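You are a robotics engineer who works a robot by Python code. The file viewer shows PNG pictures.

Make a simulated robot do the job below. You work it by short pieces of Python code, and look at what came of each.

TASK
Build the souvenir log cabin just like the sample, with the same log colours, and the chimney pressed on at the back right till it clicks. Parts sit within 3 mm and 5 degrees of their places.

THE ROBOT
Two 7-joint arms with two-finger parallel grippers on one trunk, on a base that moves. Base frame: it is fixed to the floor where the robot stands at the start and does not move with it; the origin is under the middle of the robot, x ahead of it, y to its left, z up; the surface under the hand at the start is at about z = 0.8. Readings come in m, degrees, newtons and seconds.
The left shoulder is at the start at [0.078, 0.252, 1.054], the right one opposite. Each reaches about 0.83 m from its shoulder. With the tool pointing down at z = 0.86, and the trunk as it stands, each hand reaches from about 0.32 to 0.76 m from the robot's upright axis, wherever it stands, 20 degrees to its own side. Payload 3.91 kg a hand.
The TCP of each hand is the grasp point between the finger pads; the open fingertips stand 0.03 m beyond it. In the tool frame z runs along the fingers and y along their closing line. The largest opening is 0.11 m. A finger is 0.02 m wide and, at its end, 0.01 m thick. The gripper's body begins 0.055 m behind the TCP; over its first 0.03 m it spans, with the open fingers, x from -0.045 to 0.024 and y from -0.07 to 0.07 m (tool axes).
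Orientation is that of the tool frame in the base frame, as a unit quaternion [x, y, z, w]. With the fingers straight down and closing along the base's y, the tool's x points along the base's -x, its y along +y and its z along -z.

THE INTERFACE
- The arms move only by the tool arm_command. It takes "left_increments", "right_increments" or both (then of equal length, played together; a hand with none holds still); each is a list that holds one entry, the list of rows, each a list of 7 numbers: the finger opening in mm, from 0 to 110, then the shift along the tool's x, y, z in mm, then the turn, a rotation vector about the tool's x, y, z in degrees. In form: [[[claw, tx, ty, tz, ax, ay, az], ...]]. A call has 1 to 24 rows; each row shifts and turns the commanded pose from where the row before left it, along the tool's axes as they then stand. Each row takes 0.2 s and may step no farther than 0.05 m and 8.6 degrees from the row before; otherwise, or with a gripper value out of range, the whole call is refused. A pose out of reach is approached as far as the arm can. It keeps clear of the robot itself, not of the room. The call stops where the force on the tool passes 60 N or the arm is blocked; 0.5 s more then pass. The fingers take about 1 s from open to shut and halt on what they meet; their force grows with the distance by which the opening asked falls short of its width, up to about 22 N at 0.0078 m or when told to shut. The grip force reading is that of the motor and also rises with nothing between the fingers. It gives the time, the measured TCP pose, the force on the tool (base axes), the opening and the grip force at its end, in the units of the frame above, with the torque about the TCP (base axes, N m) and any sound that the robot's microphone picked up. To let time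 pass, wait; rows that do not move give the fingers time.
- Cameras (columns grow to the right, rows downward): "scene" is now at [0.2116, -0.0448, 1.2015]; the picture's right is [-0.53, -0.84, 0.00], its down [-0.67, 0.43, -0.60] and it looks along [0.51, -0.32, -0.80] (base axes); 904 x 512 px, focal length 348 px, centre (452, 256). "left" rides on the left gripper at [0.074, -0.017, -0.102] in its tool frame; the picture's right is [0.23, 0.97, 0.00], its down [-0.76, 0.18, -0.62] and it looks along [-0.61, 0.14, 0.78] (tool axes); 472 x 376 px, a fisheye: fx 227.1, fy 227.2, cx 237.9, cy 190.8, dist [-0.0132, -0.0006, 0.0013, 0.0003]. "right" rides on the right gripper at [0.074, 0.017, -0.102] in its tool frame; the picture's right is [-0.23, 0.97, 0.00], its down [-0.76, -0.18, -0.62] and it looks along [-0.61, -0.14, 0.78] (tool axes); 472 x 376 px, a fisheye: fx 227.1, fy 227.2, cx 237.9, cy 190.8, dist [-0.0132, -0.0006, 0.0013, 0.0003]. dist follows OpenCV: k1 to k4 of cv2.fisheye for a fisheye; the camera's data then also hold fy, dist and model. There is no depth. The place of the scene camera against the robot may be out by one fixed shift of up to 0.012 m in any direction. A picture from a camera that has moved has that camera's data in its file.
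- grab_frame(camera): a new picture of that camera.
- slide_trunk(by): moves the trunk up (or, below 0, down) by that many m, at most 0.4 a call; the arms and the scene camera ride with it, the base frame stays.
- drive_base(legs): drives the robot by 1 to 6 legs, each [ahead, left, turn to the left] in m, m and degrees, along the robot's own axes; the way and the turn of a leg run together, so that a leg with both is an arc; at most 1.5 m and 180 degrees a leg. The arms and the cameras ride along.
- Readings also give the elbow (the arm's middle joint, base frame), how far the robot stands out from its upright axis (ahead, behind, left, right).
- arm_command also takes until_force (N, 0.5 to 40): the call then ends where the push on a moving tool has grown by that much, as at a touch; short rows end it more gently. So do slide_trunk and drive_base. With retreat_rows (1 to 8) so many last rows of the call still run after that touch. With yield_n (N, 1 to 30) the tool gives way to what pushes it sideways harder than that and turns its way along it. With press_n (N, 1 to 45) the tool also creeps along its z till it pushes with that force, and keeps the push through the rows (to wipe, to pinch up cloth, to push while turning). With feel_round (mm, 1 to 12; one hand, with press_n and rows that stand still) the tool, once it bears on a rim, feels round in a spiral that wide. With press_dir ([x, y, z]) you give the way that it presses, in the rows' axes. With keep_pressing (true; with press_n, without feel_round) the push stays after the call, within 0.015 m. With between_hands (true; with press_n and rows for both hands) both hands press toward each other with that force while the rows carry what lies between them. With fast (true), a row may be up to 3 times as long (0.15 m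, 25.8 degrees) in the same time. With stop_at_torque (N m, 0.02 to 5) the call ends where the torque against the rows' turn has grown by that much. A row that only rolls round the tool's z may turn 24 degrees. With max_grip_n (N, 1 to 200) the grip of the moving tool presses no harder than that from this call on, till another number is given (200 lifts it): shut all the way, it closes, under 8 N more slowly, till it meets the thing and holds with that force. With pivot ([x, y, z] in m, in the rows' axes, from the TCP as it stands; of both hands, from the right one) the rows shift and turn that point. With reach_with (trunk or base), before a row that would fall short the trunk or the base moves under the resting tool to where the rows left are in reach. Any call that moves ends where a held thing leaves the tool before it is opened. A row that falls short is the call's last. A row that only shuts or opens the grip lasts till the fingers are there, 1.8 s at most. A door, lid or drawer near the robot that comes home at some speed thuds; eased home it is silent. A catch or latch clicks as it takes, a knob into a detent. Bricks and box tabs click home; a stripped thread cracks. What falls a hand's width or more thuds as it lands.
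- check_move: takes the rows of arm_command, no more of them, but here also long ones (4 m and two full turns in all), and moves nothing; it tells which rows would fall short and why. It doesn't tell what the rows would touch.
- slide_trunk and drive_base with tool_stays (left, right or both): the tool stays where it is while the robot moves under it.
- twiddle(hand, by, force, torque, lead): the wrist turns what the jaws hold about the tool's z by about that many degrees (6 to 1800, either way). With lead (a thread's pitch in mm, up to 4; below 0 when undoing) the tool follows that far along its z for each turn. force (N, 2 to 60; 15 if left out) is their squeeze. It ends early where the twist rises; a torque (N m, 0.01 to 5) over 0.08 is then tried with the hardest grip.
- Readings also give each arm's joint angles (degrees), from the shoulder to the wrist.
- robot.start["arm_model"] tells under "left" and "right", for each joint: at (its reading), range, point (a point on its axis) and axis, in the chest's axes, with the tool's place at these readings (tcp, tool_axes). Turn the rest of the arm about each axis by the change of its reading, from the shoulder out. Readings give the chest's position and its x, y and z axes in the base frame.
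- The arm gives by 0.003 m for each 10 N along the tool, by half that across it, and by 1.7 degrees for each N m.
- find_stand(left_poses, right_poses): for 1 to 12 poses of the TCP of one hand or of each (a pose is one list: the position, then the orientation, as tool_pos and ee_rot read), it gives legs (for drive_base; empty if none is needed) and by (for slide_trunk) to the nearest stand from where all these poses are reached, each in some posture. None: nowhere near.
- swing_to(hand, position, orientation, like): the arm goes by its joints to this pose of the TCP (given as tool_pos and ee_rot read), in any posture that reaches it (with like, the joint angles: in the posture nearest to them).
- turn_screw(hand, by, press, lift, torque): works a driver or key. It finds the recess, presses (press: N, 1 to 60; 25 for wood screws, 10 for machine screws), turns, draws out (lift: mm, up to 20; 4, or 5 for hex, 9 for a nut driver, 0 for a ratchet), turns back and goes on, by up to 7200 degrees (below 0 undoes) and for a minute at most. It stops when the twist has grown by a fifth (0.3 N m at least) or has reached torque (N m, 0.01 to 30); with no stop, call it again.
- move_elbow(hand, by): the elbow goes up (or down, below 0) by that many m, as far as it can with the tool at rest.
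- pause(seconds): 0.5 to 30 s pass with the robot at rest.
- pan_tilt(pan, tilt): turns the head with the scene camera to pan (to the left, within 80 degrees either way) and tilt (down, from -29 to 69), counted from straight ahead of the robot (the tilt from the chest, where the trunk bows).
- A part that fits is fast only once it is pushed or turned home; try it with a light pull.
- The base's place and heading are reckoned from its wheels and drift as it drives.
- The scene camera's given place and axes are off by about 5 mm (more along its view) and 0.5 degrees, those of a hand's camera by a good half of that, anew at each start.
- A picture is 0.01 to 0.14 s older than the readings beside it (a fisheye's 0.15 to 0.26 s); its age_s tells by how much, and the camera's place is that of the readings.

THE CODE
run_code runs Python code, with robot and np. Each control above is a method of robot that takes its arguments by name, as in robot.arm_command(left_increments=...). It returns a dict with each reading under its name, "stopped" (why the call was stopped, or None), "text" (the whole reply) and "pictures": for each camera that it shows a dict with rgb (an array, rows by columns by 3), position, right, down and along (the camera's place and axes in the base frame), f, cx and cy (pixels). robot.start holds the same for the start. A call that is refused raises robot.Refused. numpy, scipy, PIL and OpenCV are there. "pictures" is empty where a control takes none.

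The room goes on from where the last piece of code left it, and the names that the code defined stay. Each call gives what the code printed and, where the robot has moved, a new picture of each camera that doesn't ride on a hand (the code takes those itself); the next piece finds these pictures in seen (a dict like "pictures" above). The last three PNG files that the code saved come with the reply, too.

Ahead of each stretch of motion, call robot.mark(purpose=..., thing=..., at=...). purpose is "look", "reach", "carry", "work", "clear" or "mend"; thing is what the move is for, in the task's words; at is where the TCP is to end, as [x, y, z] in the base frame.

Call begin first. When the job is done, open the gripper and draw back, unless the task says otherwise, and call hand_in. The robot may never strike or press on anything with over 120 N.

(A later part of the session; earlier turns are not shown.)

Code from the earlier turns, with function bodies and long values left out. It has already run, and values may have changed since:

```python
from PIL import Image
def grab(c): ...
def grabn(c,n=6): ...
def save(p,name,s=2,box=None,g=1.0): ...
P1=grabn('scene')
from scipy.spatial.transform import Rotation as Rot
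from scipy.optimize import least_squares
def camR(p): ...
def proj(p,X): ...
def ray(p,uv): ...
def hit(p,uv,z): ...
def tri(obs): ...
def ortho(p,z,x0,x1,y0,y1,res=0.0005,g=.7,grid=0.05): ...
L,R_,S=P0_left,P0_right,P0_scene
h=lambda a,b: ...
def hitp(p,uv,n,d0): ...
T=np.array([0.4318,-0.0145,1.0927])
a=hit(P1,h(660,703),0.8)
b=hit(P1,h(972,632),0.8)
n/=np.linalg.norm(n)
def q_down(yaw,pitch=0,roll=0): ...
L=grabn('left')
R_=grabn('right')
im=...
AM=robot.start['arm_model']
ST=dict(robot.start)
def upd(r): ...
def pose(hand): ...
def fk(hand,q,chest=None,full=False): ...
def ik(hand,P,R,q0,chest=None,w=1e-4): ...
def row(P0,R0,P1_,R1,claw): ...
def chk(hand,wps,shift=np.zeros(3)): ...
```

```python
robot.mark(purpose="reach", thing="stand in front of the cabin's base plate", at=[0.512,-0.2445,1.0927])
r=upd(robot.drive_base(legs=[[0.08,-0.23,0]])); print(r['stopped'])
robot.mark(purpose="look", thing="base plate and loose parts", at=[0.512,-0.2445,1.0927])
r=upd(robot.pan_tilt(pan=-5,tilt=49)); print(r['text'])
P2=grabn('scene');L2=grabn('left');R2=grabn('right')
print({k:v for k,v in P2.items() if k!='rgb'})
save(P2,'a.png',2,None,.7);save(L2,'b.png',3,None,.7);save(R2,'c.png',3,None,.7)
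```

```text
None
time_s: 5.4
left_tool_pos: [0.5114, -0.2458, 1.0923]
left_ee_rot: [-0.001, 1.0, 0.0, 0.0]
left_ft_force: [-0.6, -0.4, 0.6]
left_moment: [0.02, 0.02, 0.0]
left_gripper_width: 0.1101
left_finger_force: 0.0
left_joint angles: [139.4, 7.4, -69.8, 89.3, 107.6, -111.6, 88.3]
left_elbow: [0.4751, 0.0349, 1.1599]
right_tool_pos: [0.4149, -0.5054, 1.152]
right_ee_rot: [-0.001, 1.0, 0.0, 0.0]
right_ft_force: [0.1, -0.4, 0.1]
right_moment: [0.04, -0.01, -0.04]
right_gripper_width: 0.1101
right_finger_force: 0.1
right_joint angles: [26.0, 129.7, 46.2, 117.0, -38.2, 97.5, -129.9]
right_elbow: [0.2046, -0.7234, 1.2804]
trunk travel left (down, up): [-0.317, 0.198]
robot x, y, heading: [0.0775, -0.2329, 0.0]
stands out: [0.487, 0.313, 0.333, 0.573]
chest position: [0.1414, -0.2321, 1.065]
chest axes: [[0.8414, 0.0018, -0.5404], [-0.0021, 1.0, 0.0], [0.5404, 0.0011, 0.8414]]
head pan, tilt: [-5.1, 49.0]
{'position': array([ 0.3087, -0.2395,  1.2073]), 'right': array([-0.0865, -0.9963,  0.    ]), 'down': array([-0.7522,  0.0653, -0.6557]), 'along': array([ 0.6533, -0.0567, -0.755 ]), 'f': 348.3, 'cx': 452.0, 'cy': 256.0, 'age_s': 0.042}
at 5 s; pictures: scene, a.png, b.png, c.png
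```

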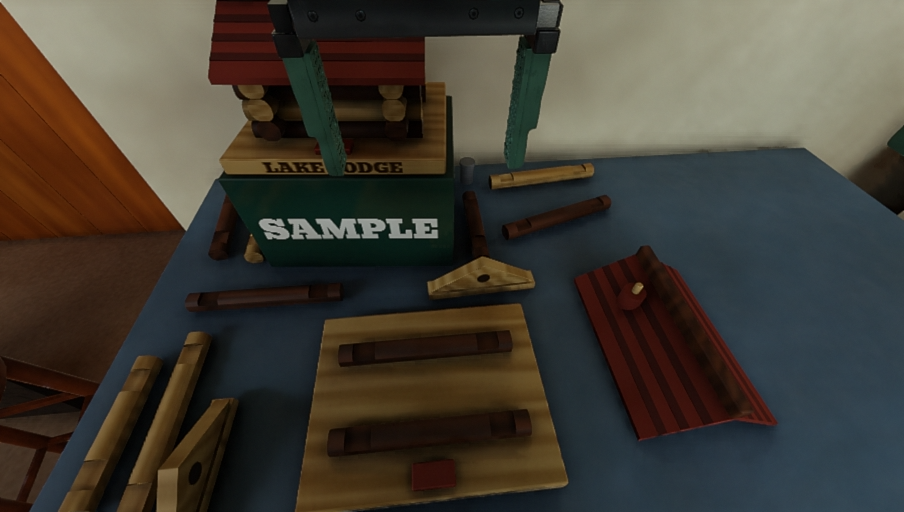

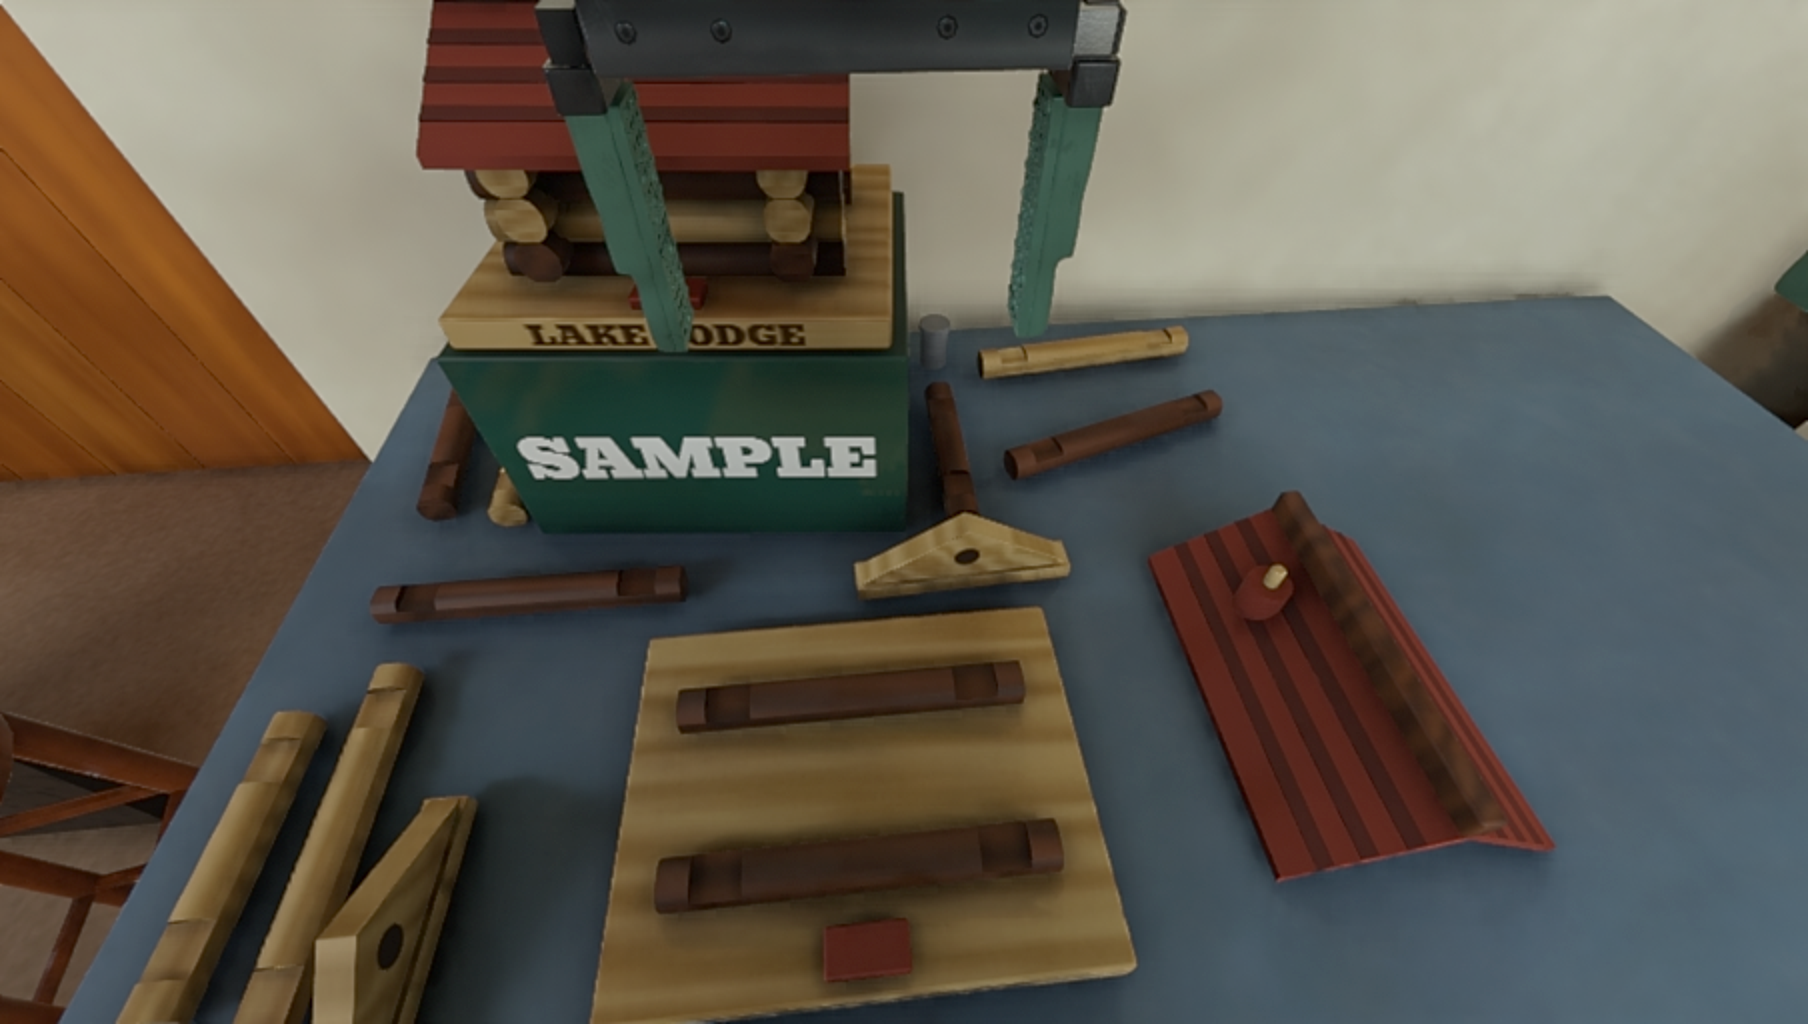

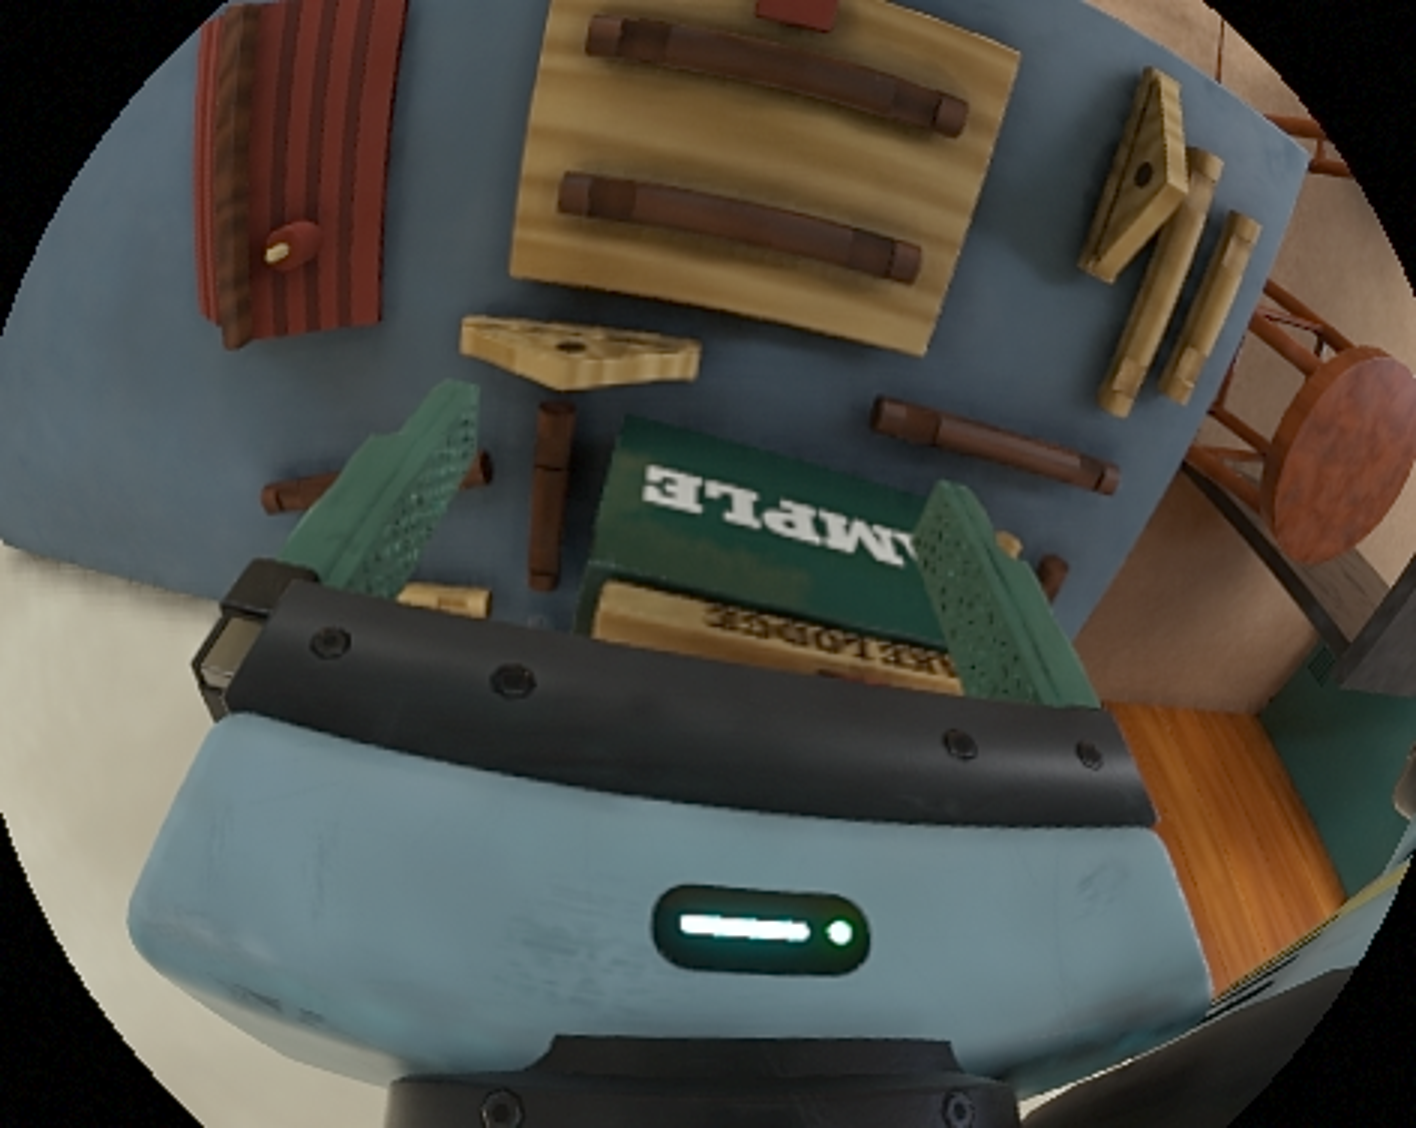

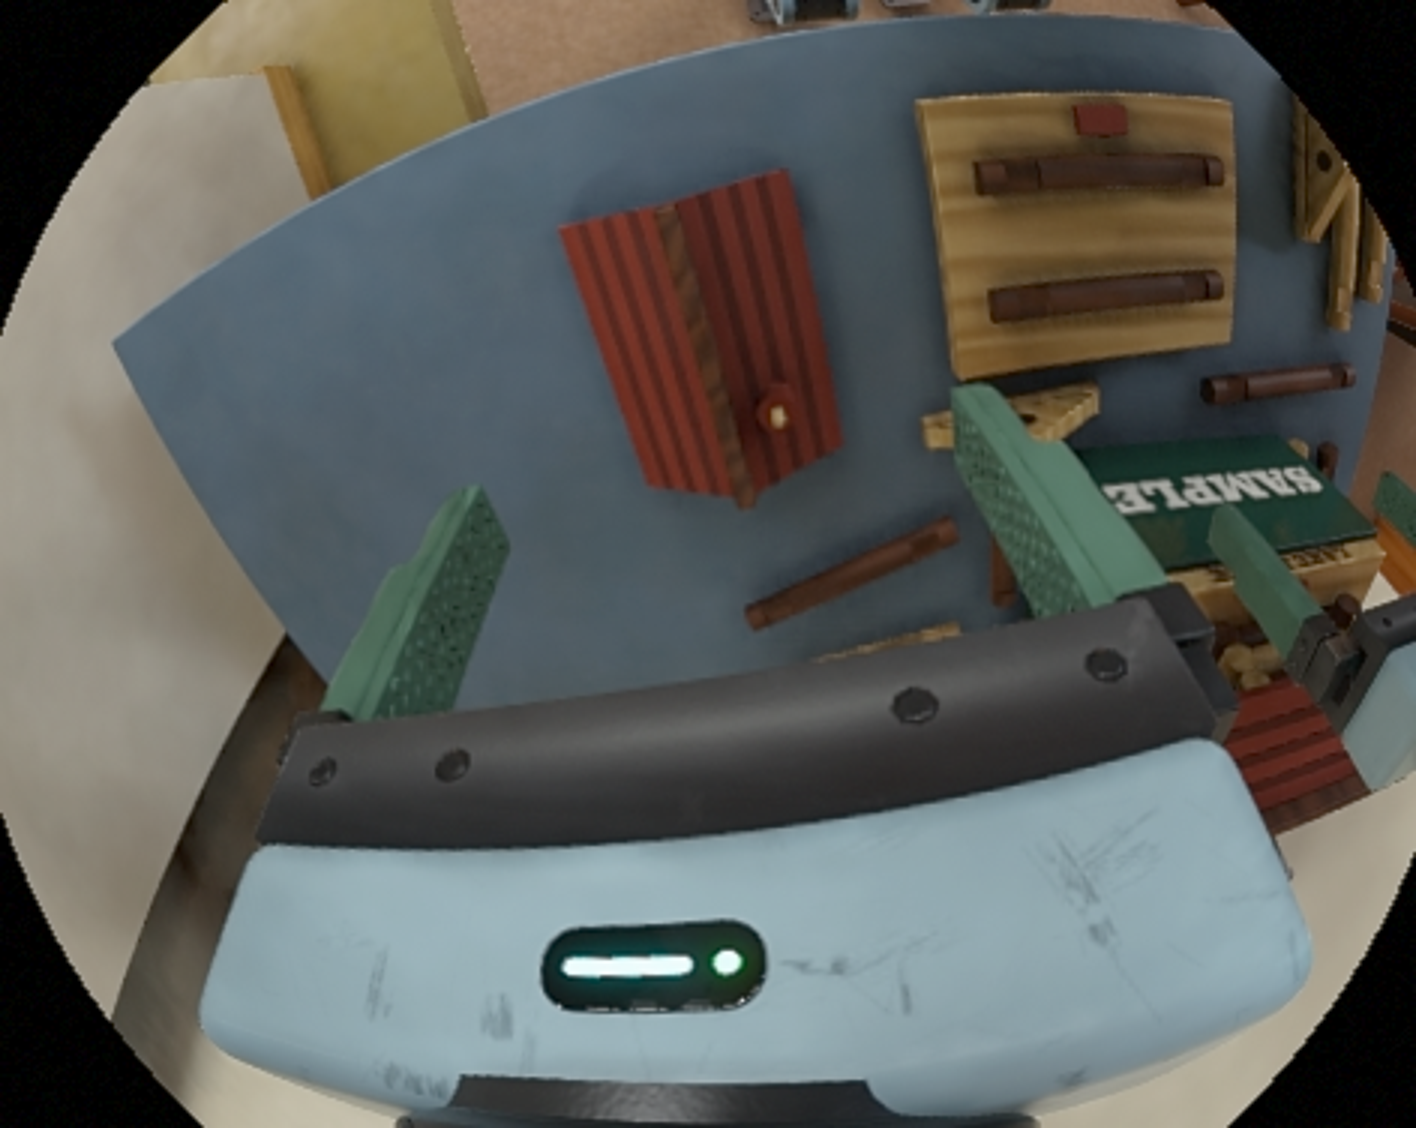

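```python
save(P2,'a.png',6,(285,290,585,512),.55);save(P2,'b.png',8,(415,145,625,310),.55);save(P2,'c.png',7,(200,60,480,190),.55)
```

```text
at 5 s; pictures: a.png, b.png, c.png
```

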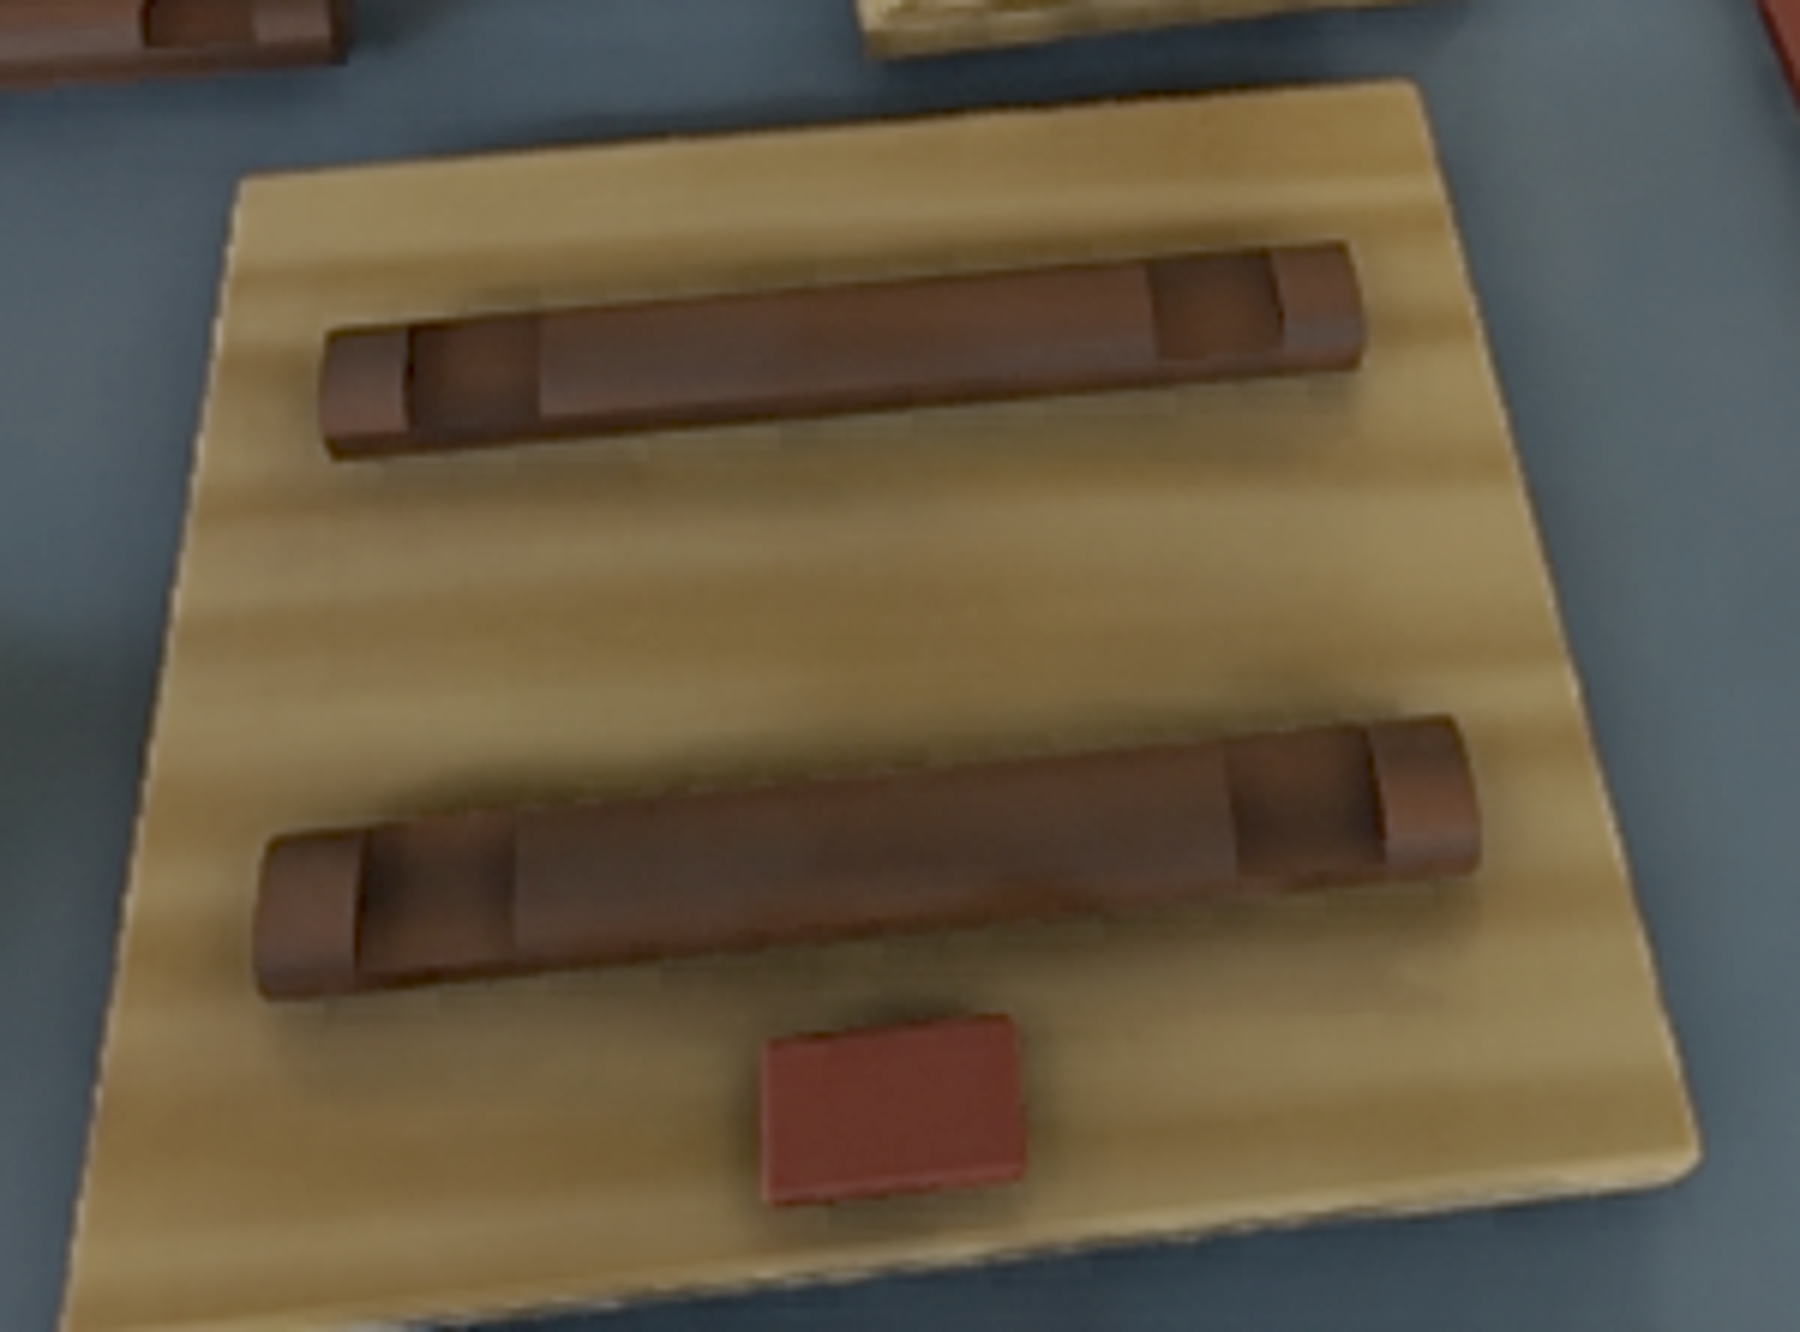

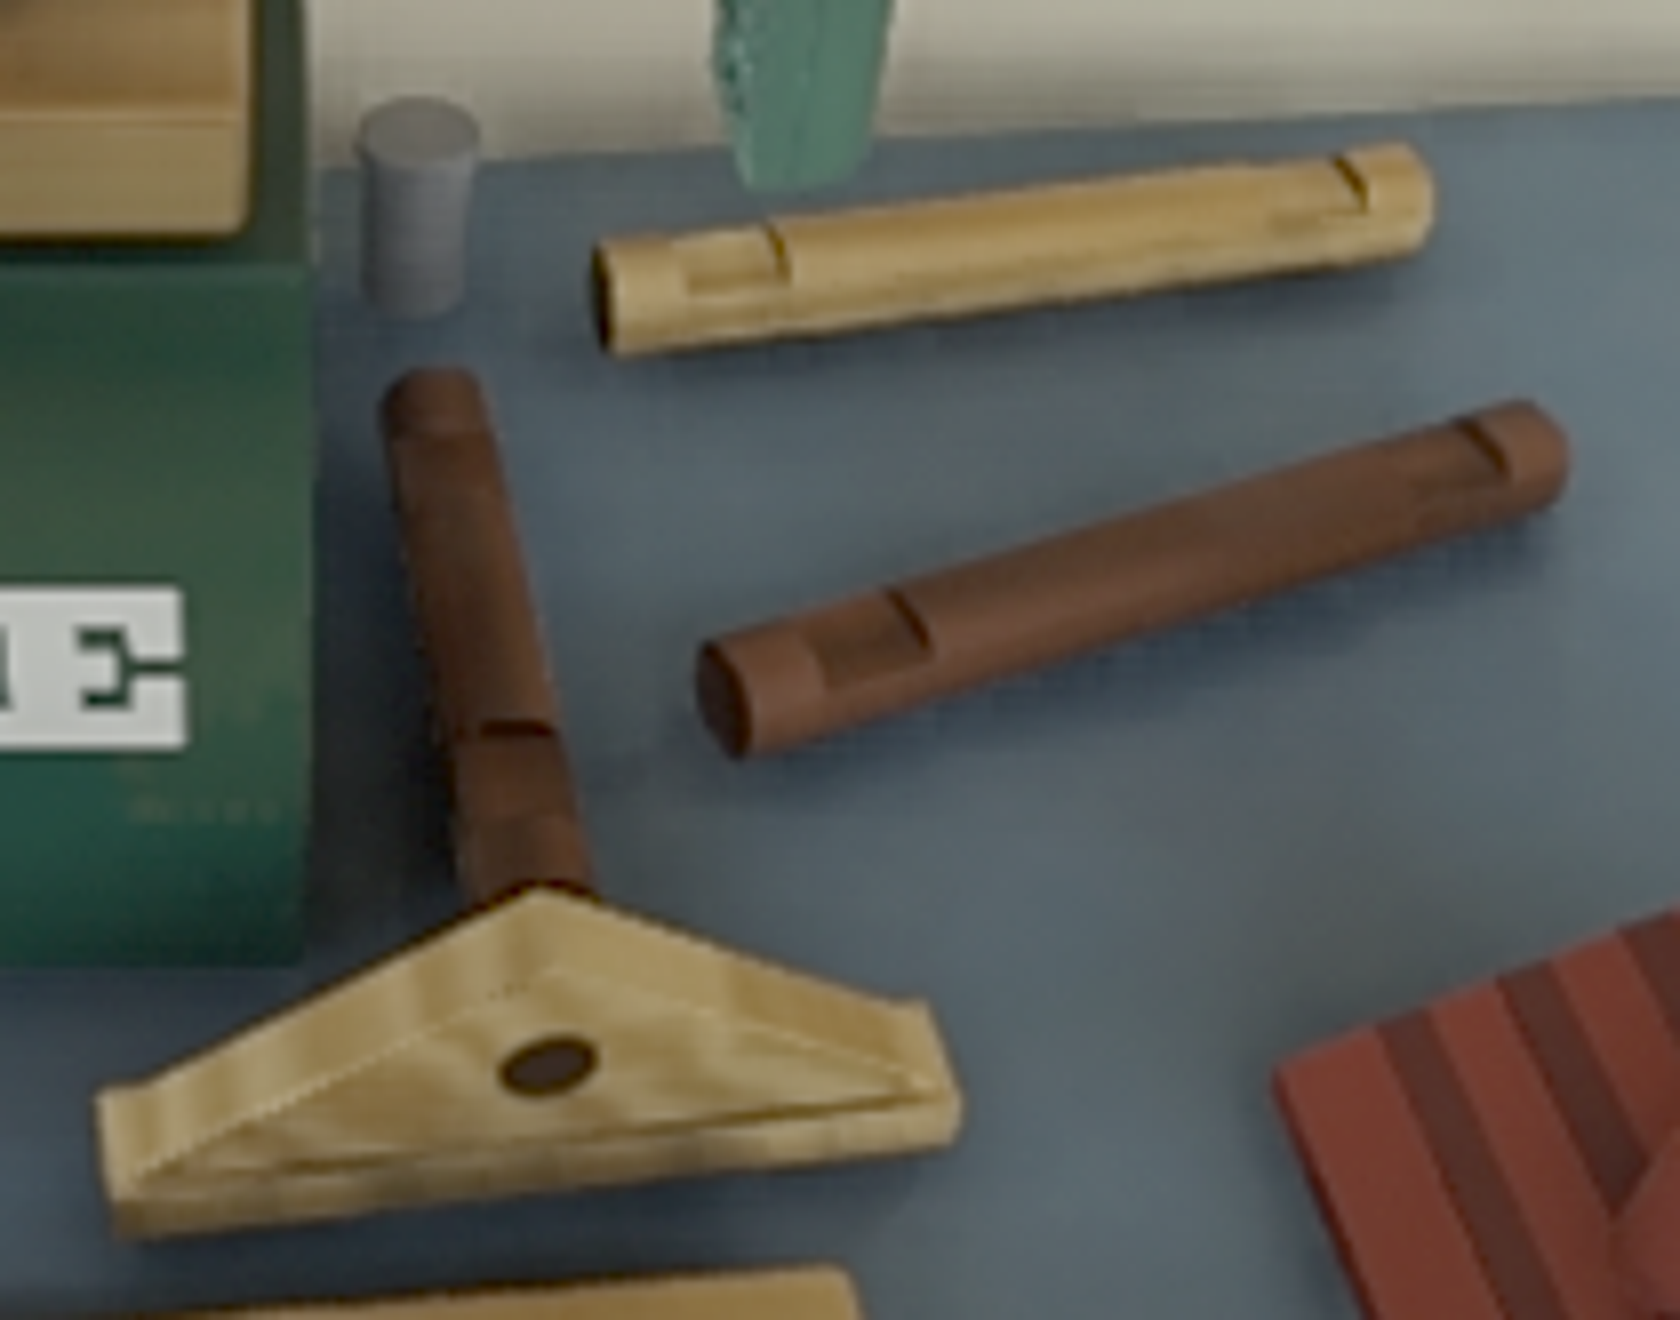

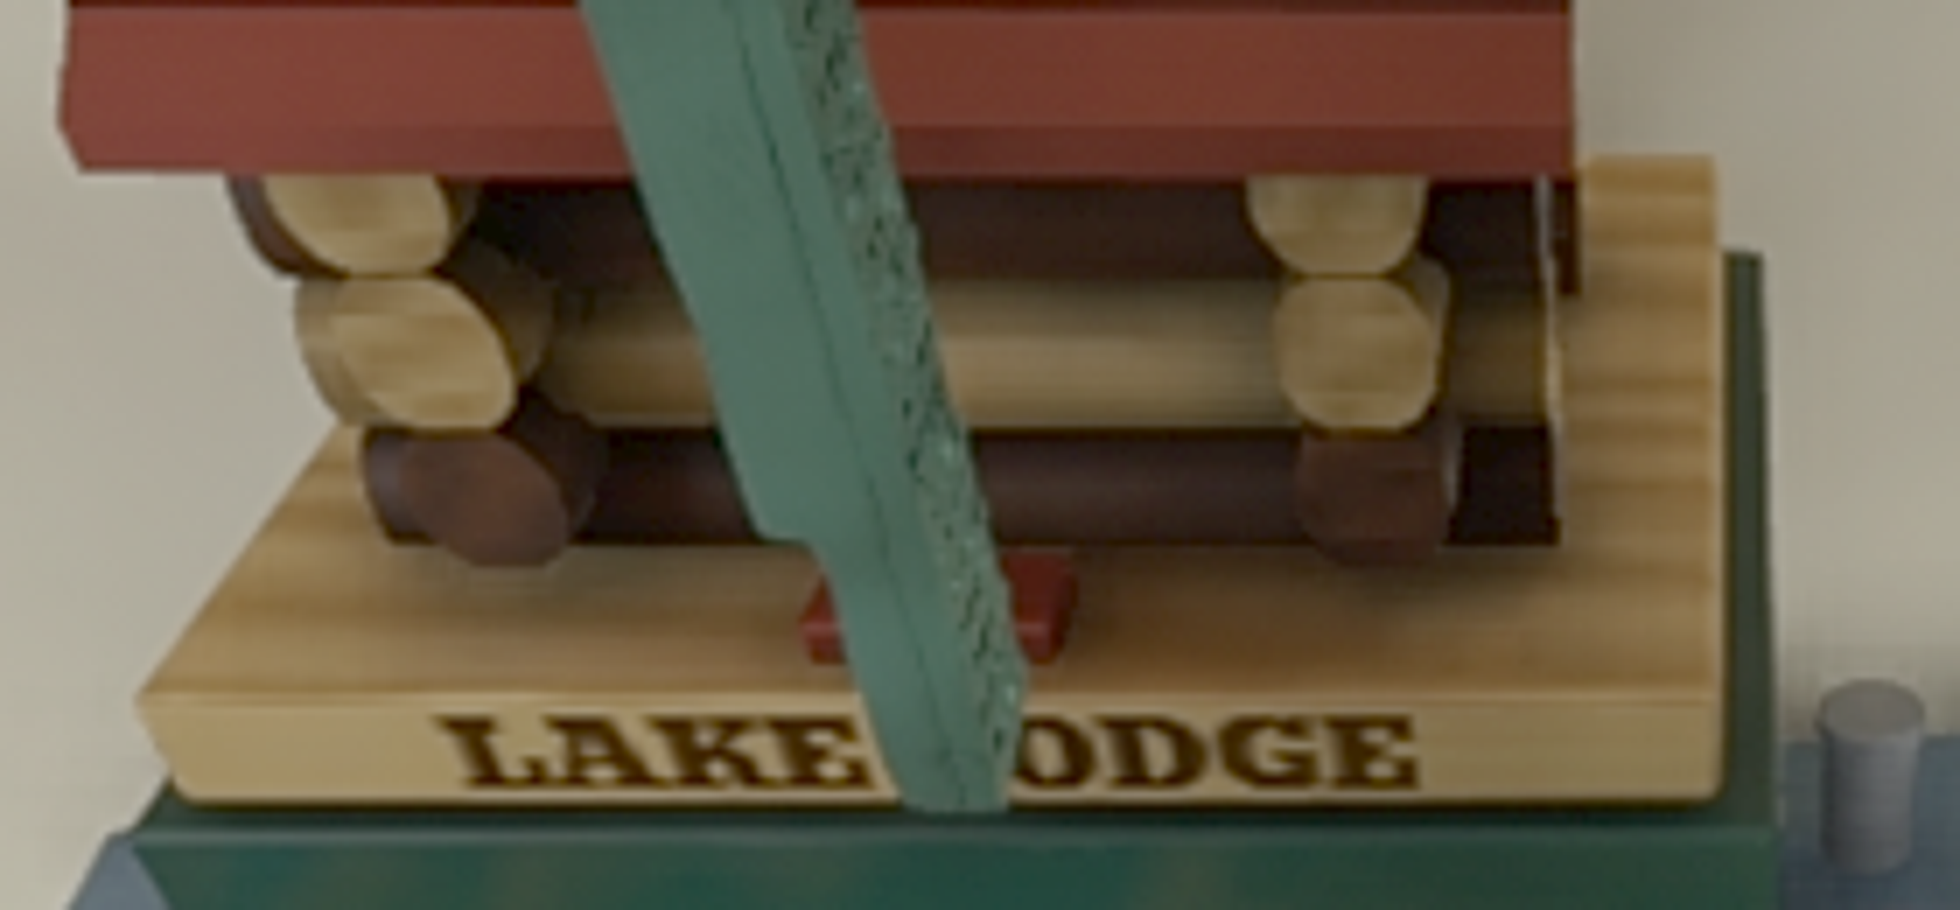

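```python
def rel(p,P,R): return R.inv().apply(np.array(p['position'])-P), R.inv().apply(camR(p)).round(4).tolist()
for hd,p0,p2 in [('left',L,L2),('right',R_,R2)]:
    P,R=np.array(robot.start[hd+'_tool_pos']),Rot.from_quat(robot.start[hd+'_ee_rot'])
    print(hd,rel(p0,P,R)); P,R=pose(hd); print(hd,rel(p2,P,R)); print(fk(hd,ST[hd+'_joint angles'])[0],P,ST[hd+'_joint angles'],ST[hd+'_ee_rot'],p2['position'])
print([grab('right')['position'] for i in range(3)])
r=robot.grab_frame(camera='left'); print(r.keys())
import os; print(os.cpu_count())
```

```text
left (array([ 0.0737, -0.0168, -0.1011]), [[0.2267, 0.974, 0.0003], [-0.7618, 0.1776, -0.623], [-0.6068, 0.141, 0.7822]])
left (array([ 0.074 , -0.0178, -0.1015]), [[0.2273, 0.9738, 0.0007], [-0.7622, 0.1784, -0.6223], [-0.6062, 0.1409, 0.7827]])
[ 0.5119 -0.2458  1.0916] [ 0.5114 -0.2458  1.0923] [139.4, 7.4, -69.8, 89.3, 107.6, -111.6, 88.3] [-0.001, 1.0, 0.0, 0.0] [ 0.4374 -0.2637  1.1938]
right (array([ 0.0724,  0.018 , -0.1018]), [[-0.228, 0.9737, -0.0019], [-0.7609, -0.1794, -0.6235], [-0.6075, -0.1406, 0.7818]])
right (array([ 0.074 ,  0.0168, -0.1044]), [[-0.2277, 0.9736, -0.0018], [-0.7608, -0.179, -0.6237], [-0.6077, -0.1407, 0.7816]])
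[ 0.414  -0.5064  1.1532] [ 0.4149 -0.5054  1.152 ] [26.0, 129.7, 46.2, 117.0, -38.2, 97.5, -129.9] [-0.001, 1.0, 0.0, 0.0] [ 0.3409 -0.4887  1.2564]
[array([ 0.3409, -0.4887,  1.2564]), array([ 0.3409, -0.4887,  1.2564]), array([ 0.3409, -0.4887,  1.2564])]
dict_keys(['stopped', 'text', 'taken', 'pictures'])
2
at 5 s; pictures: none, as the robot has not moved
```

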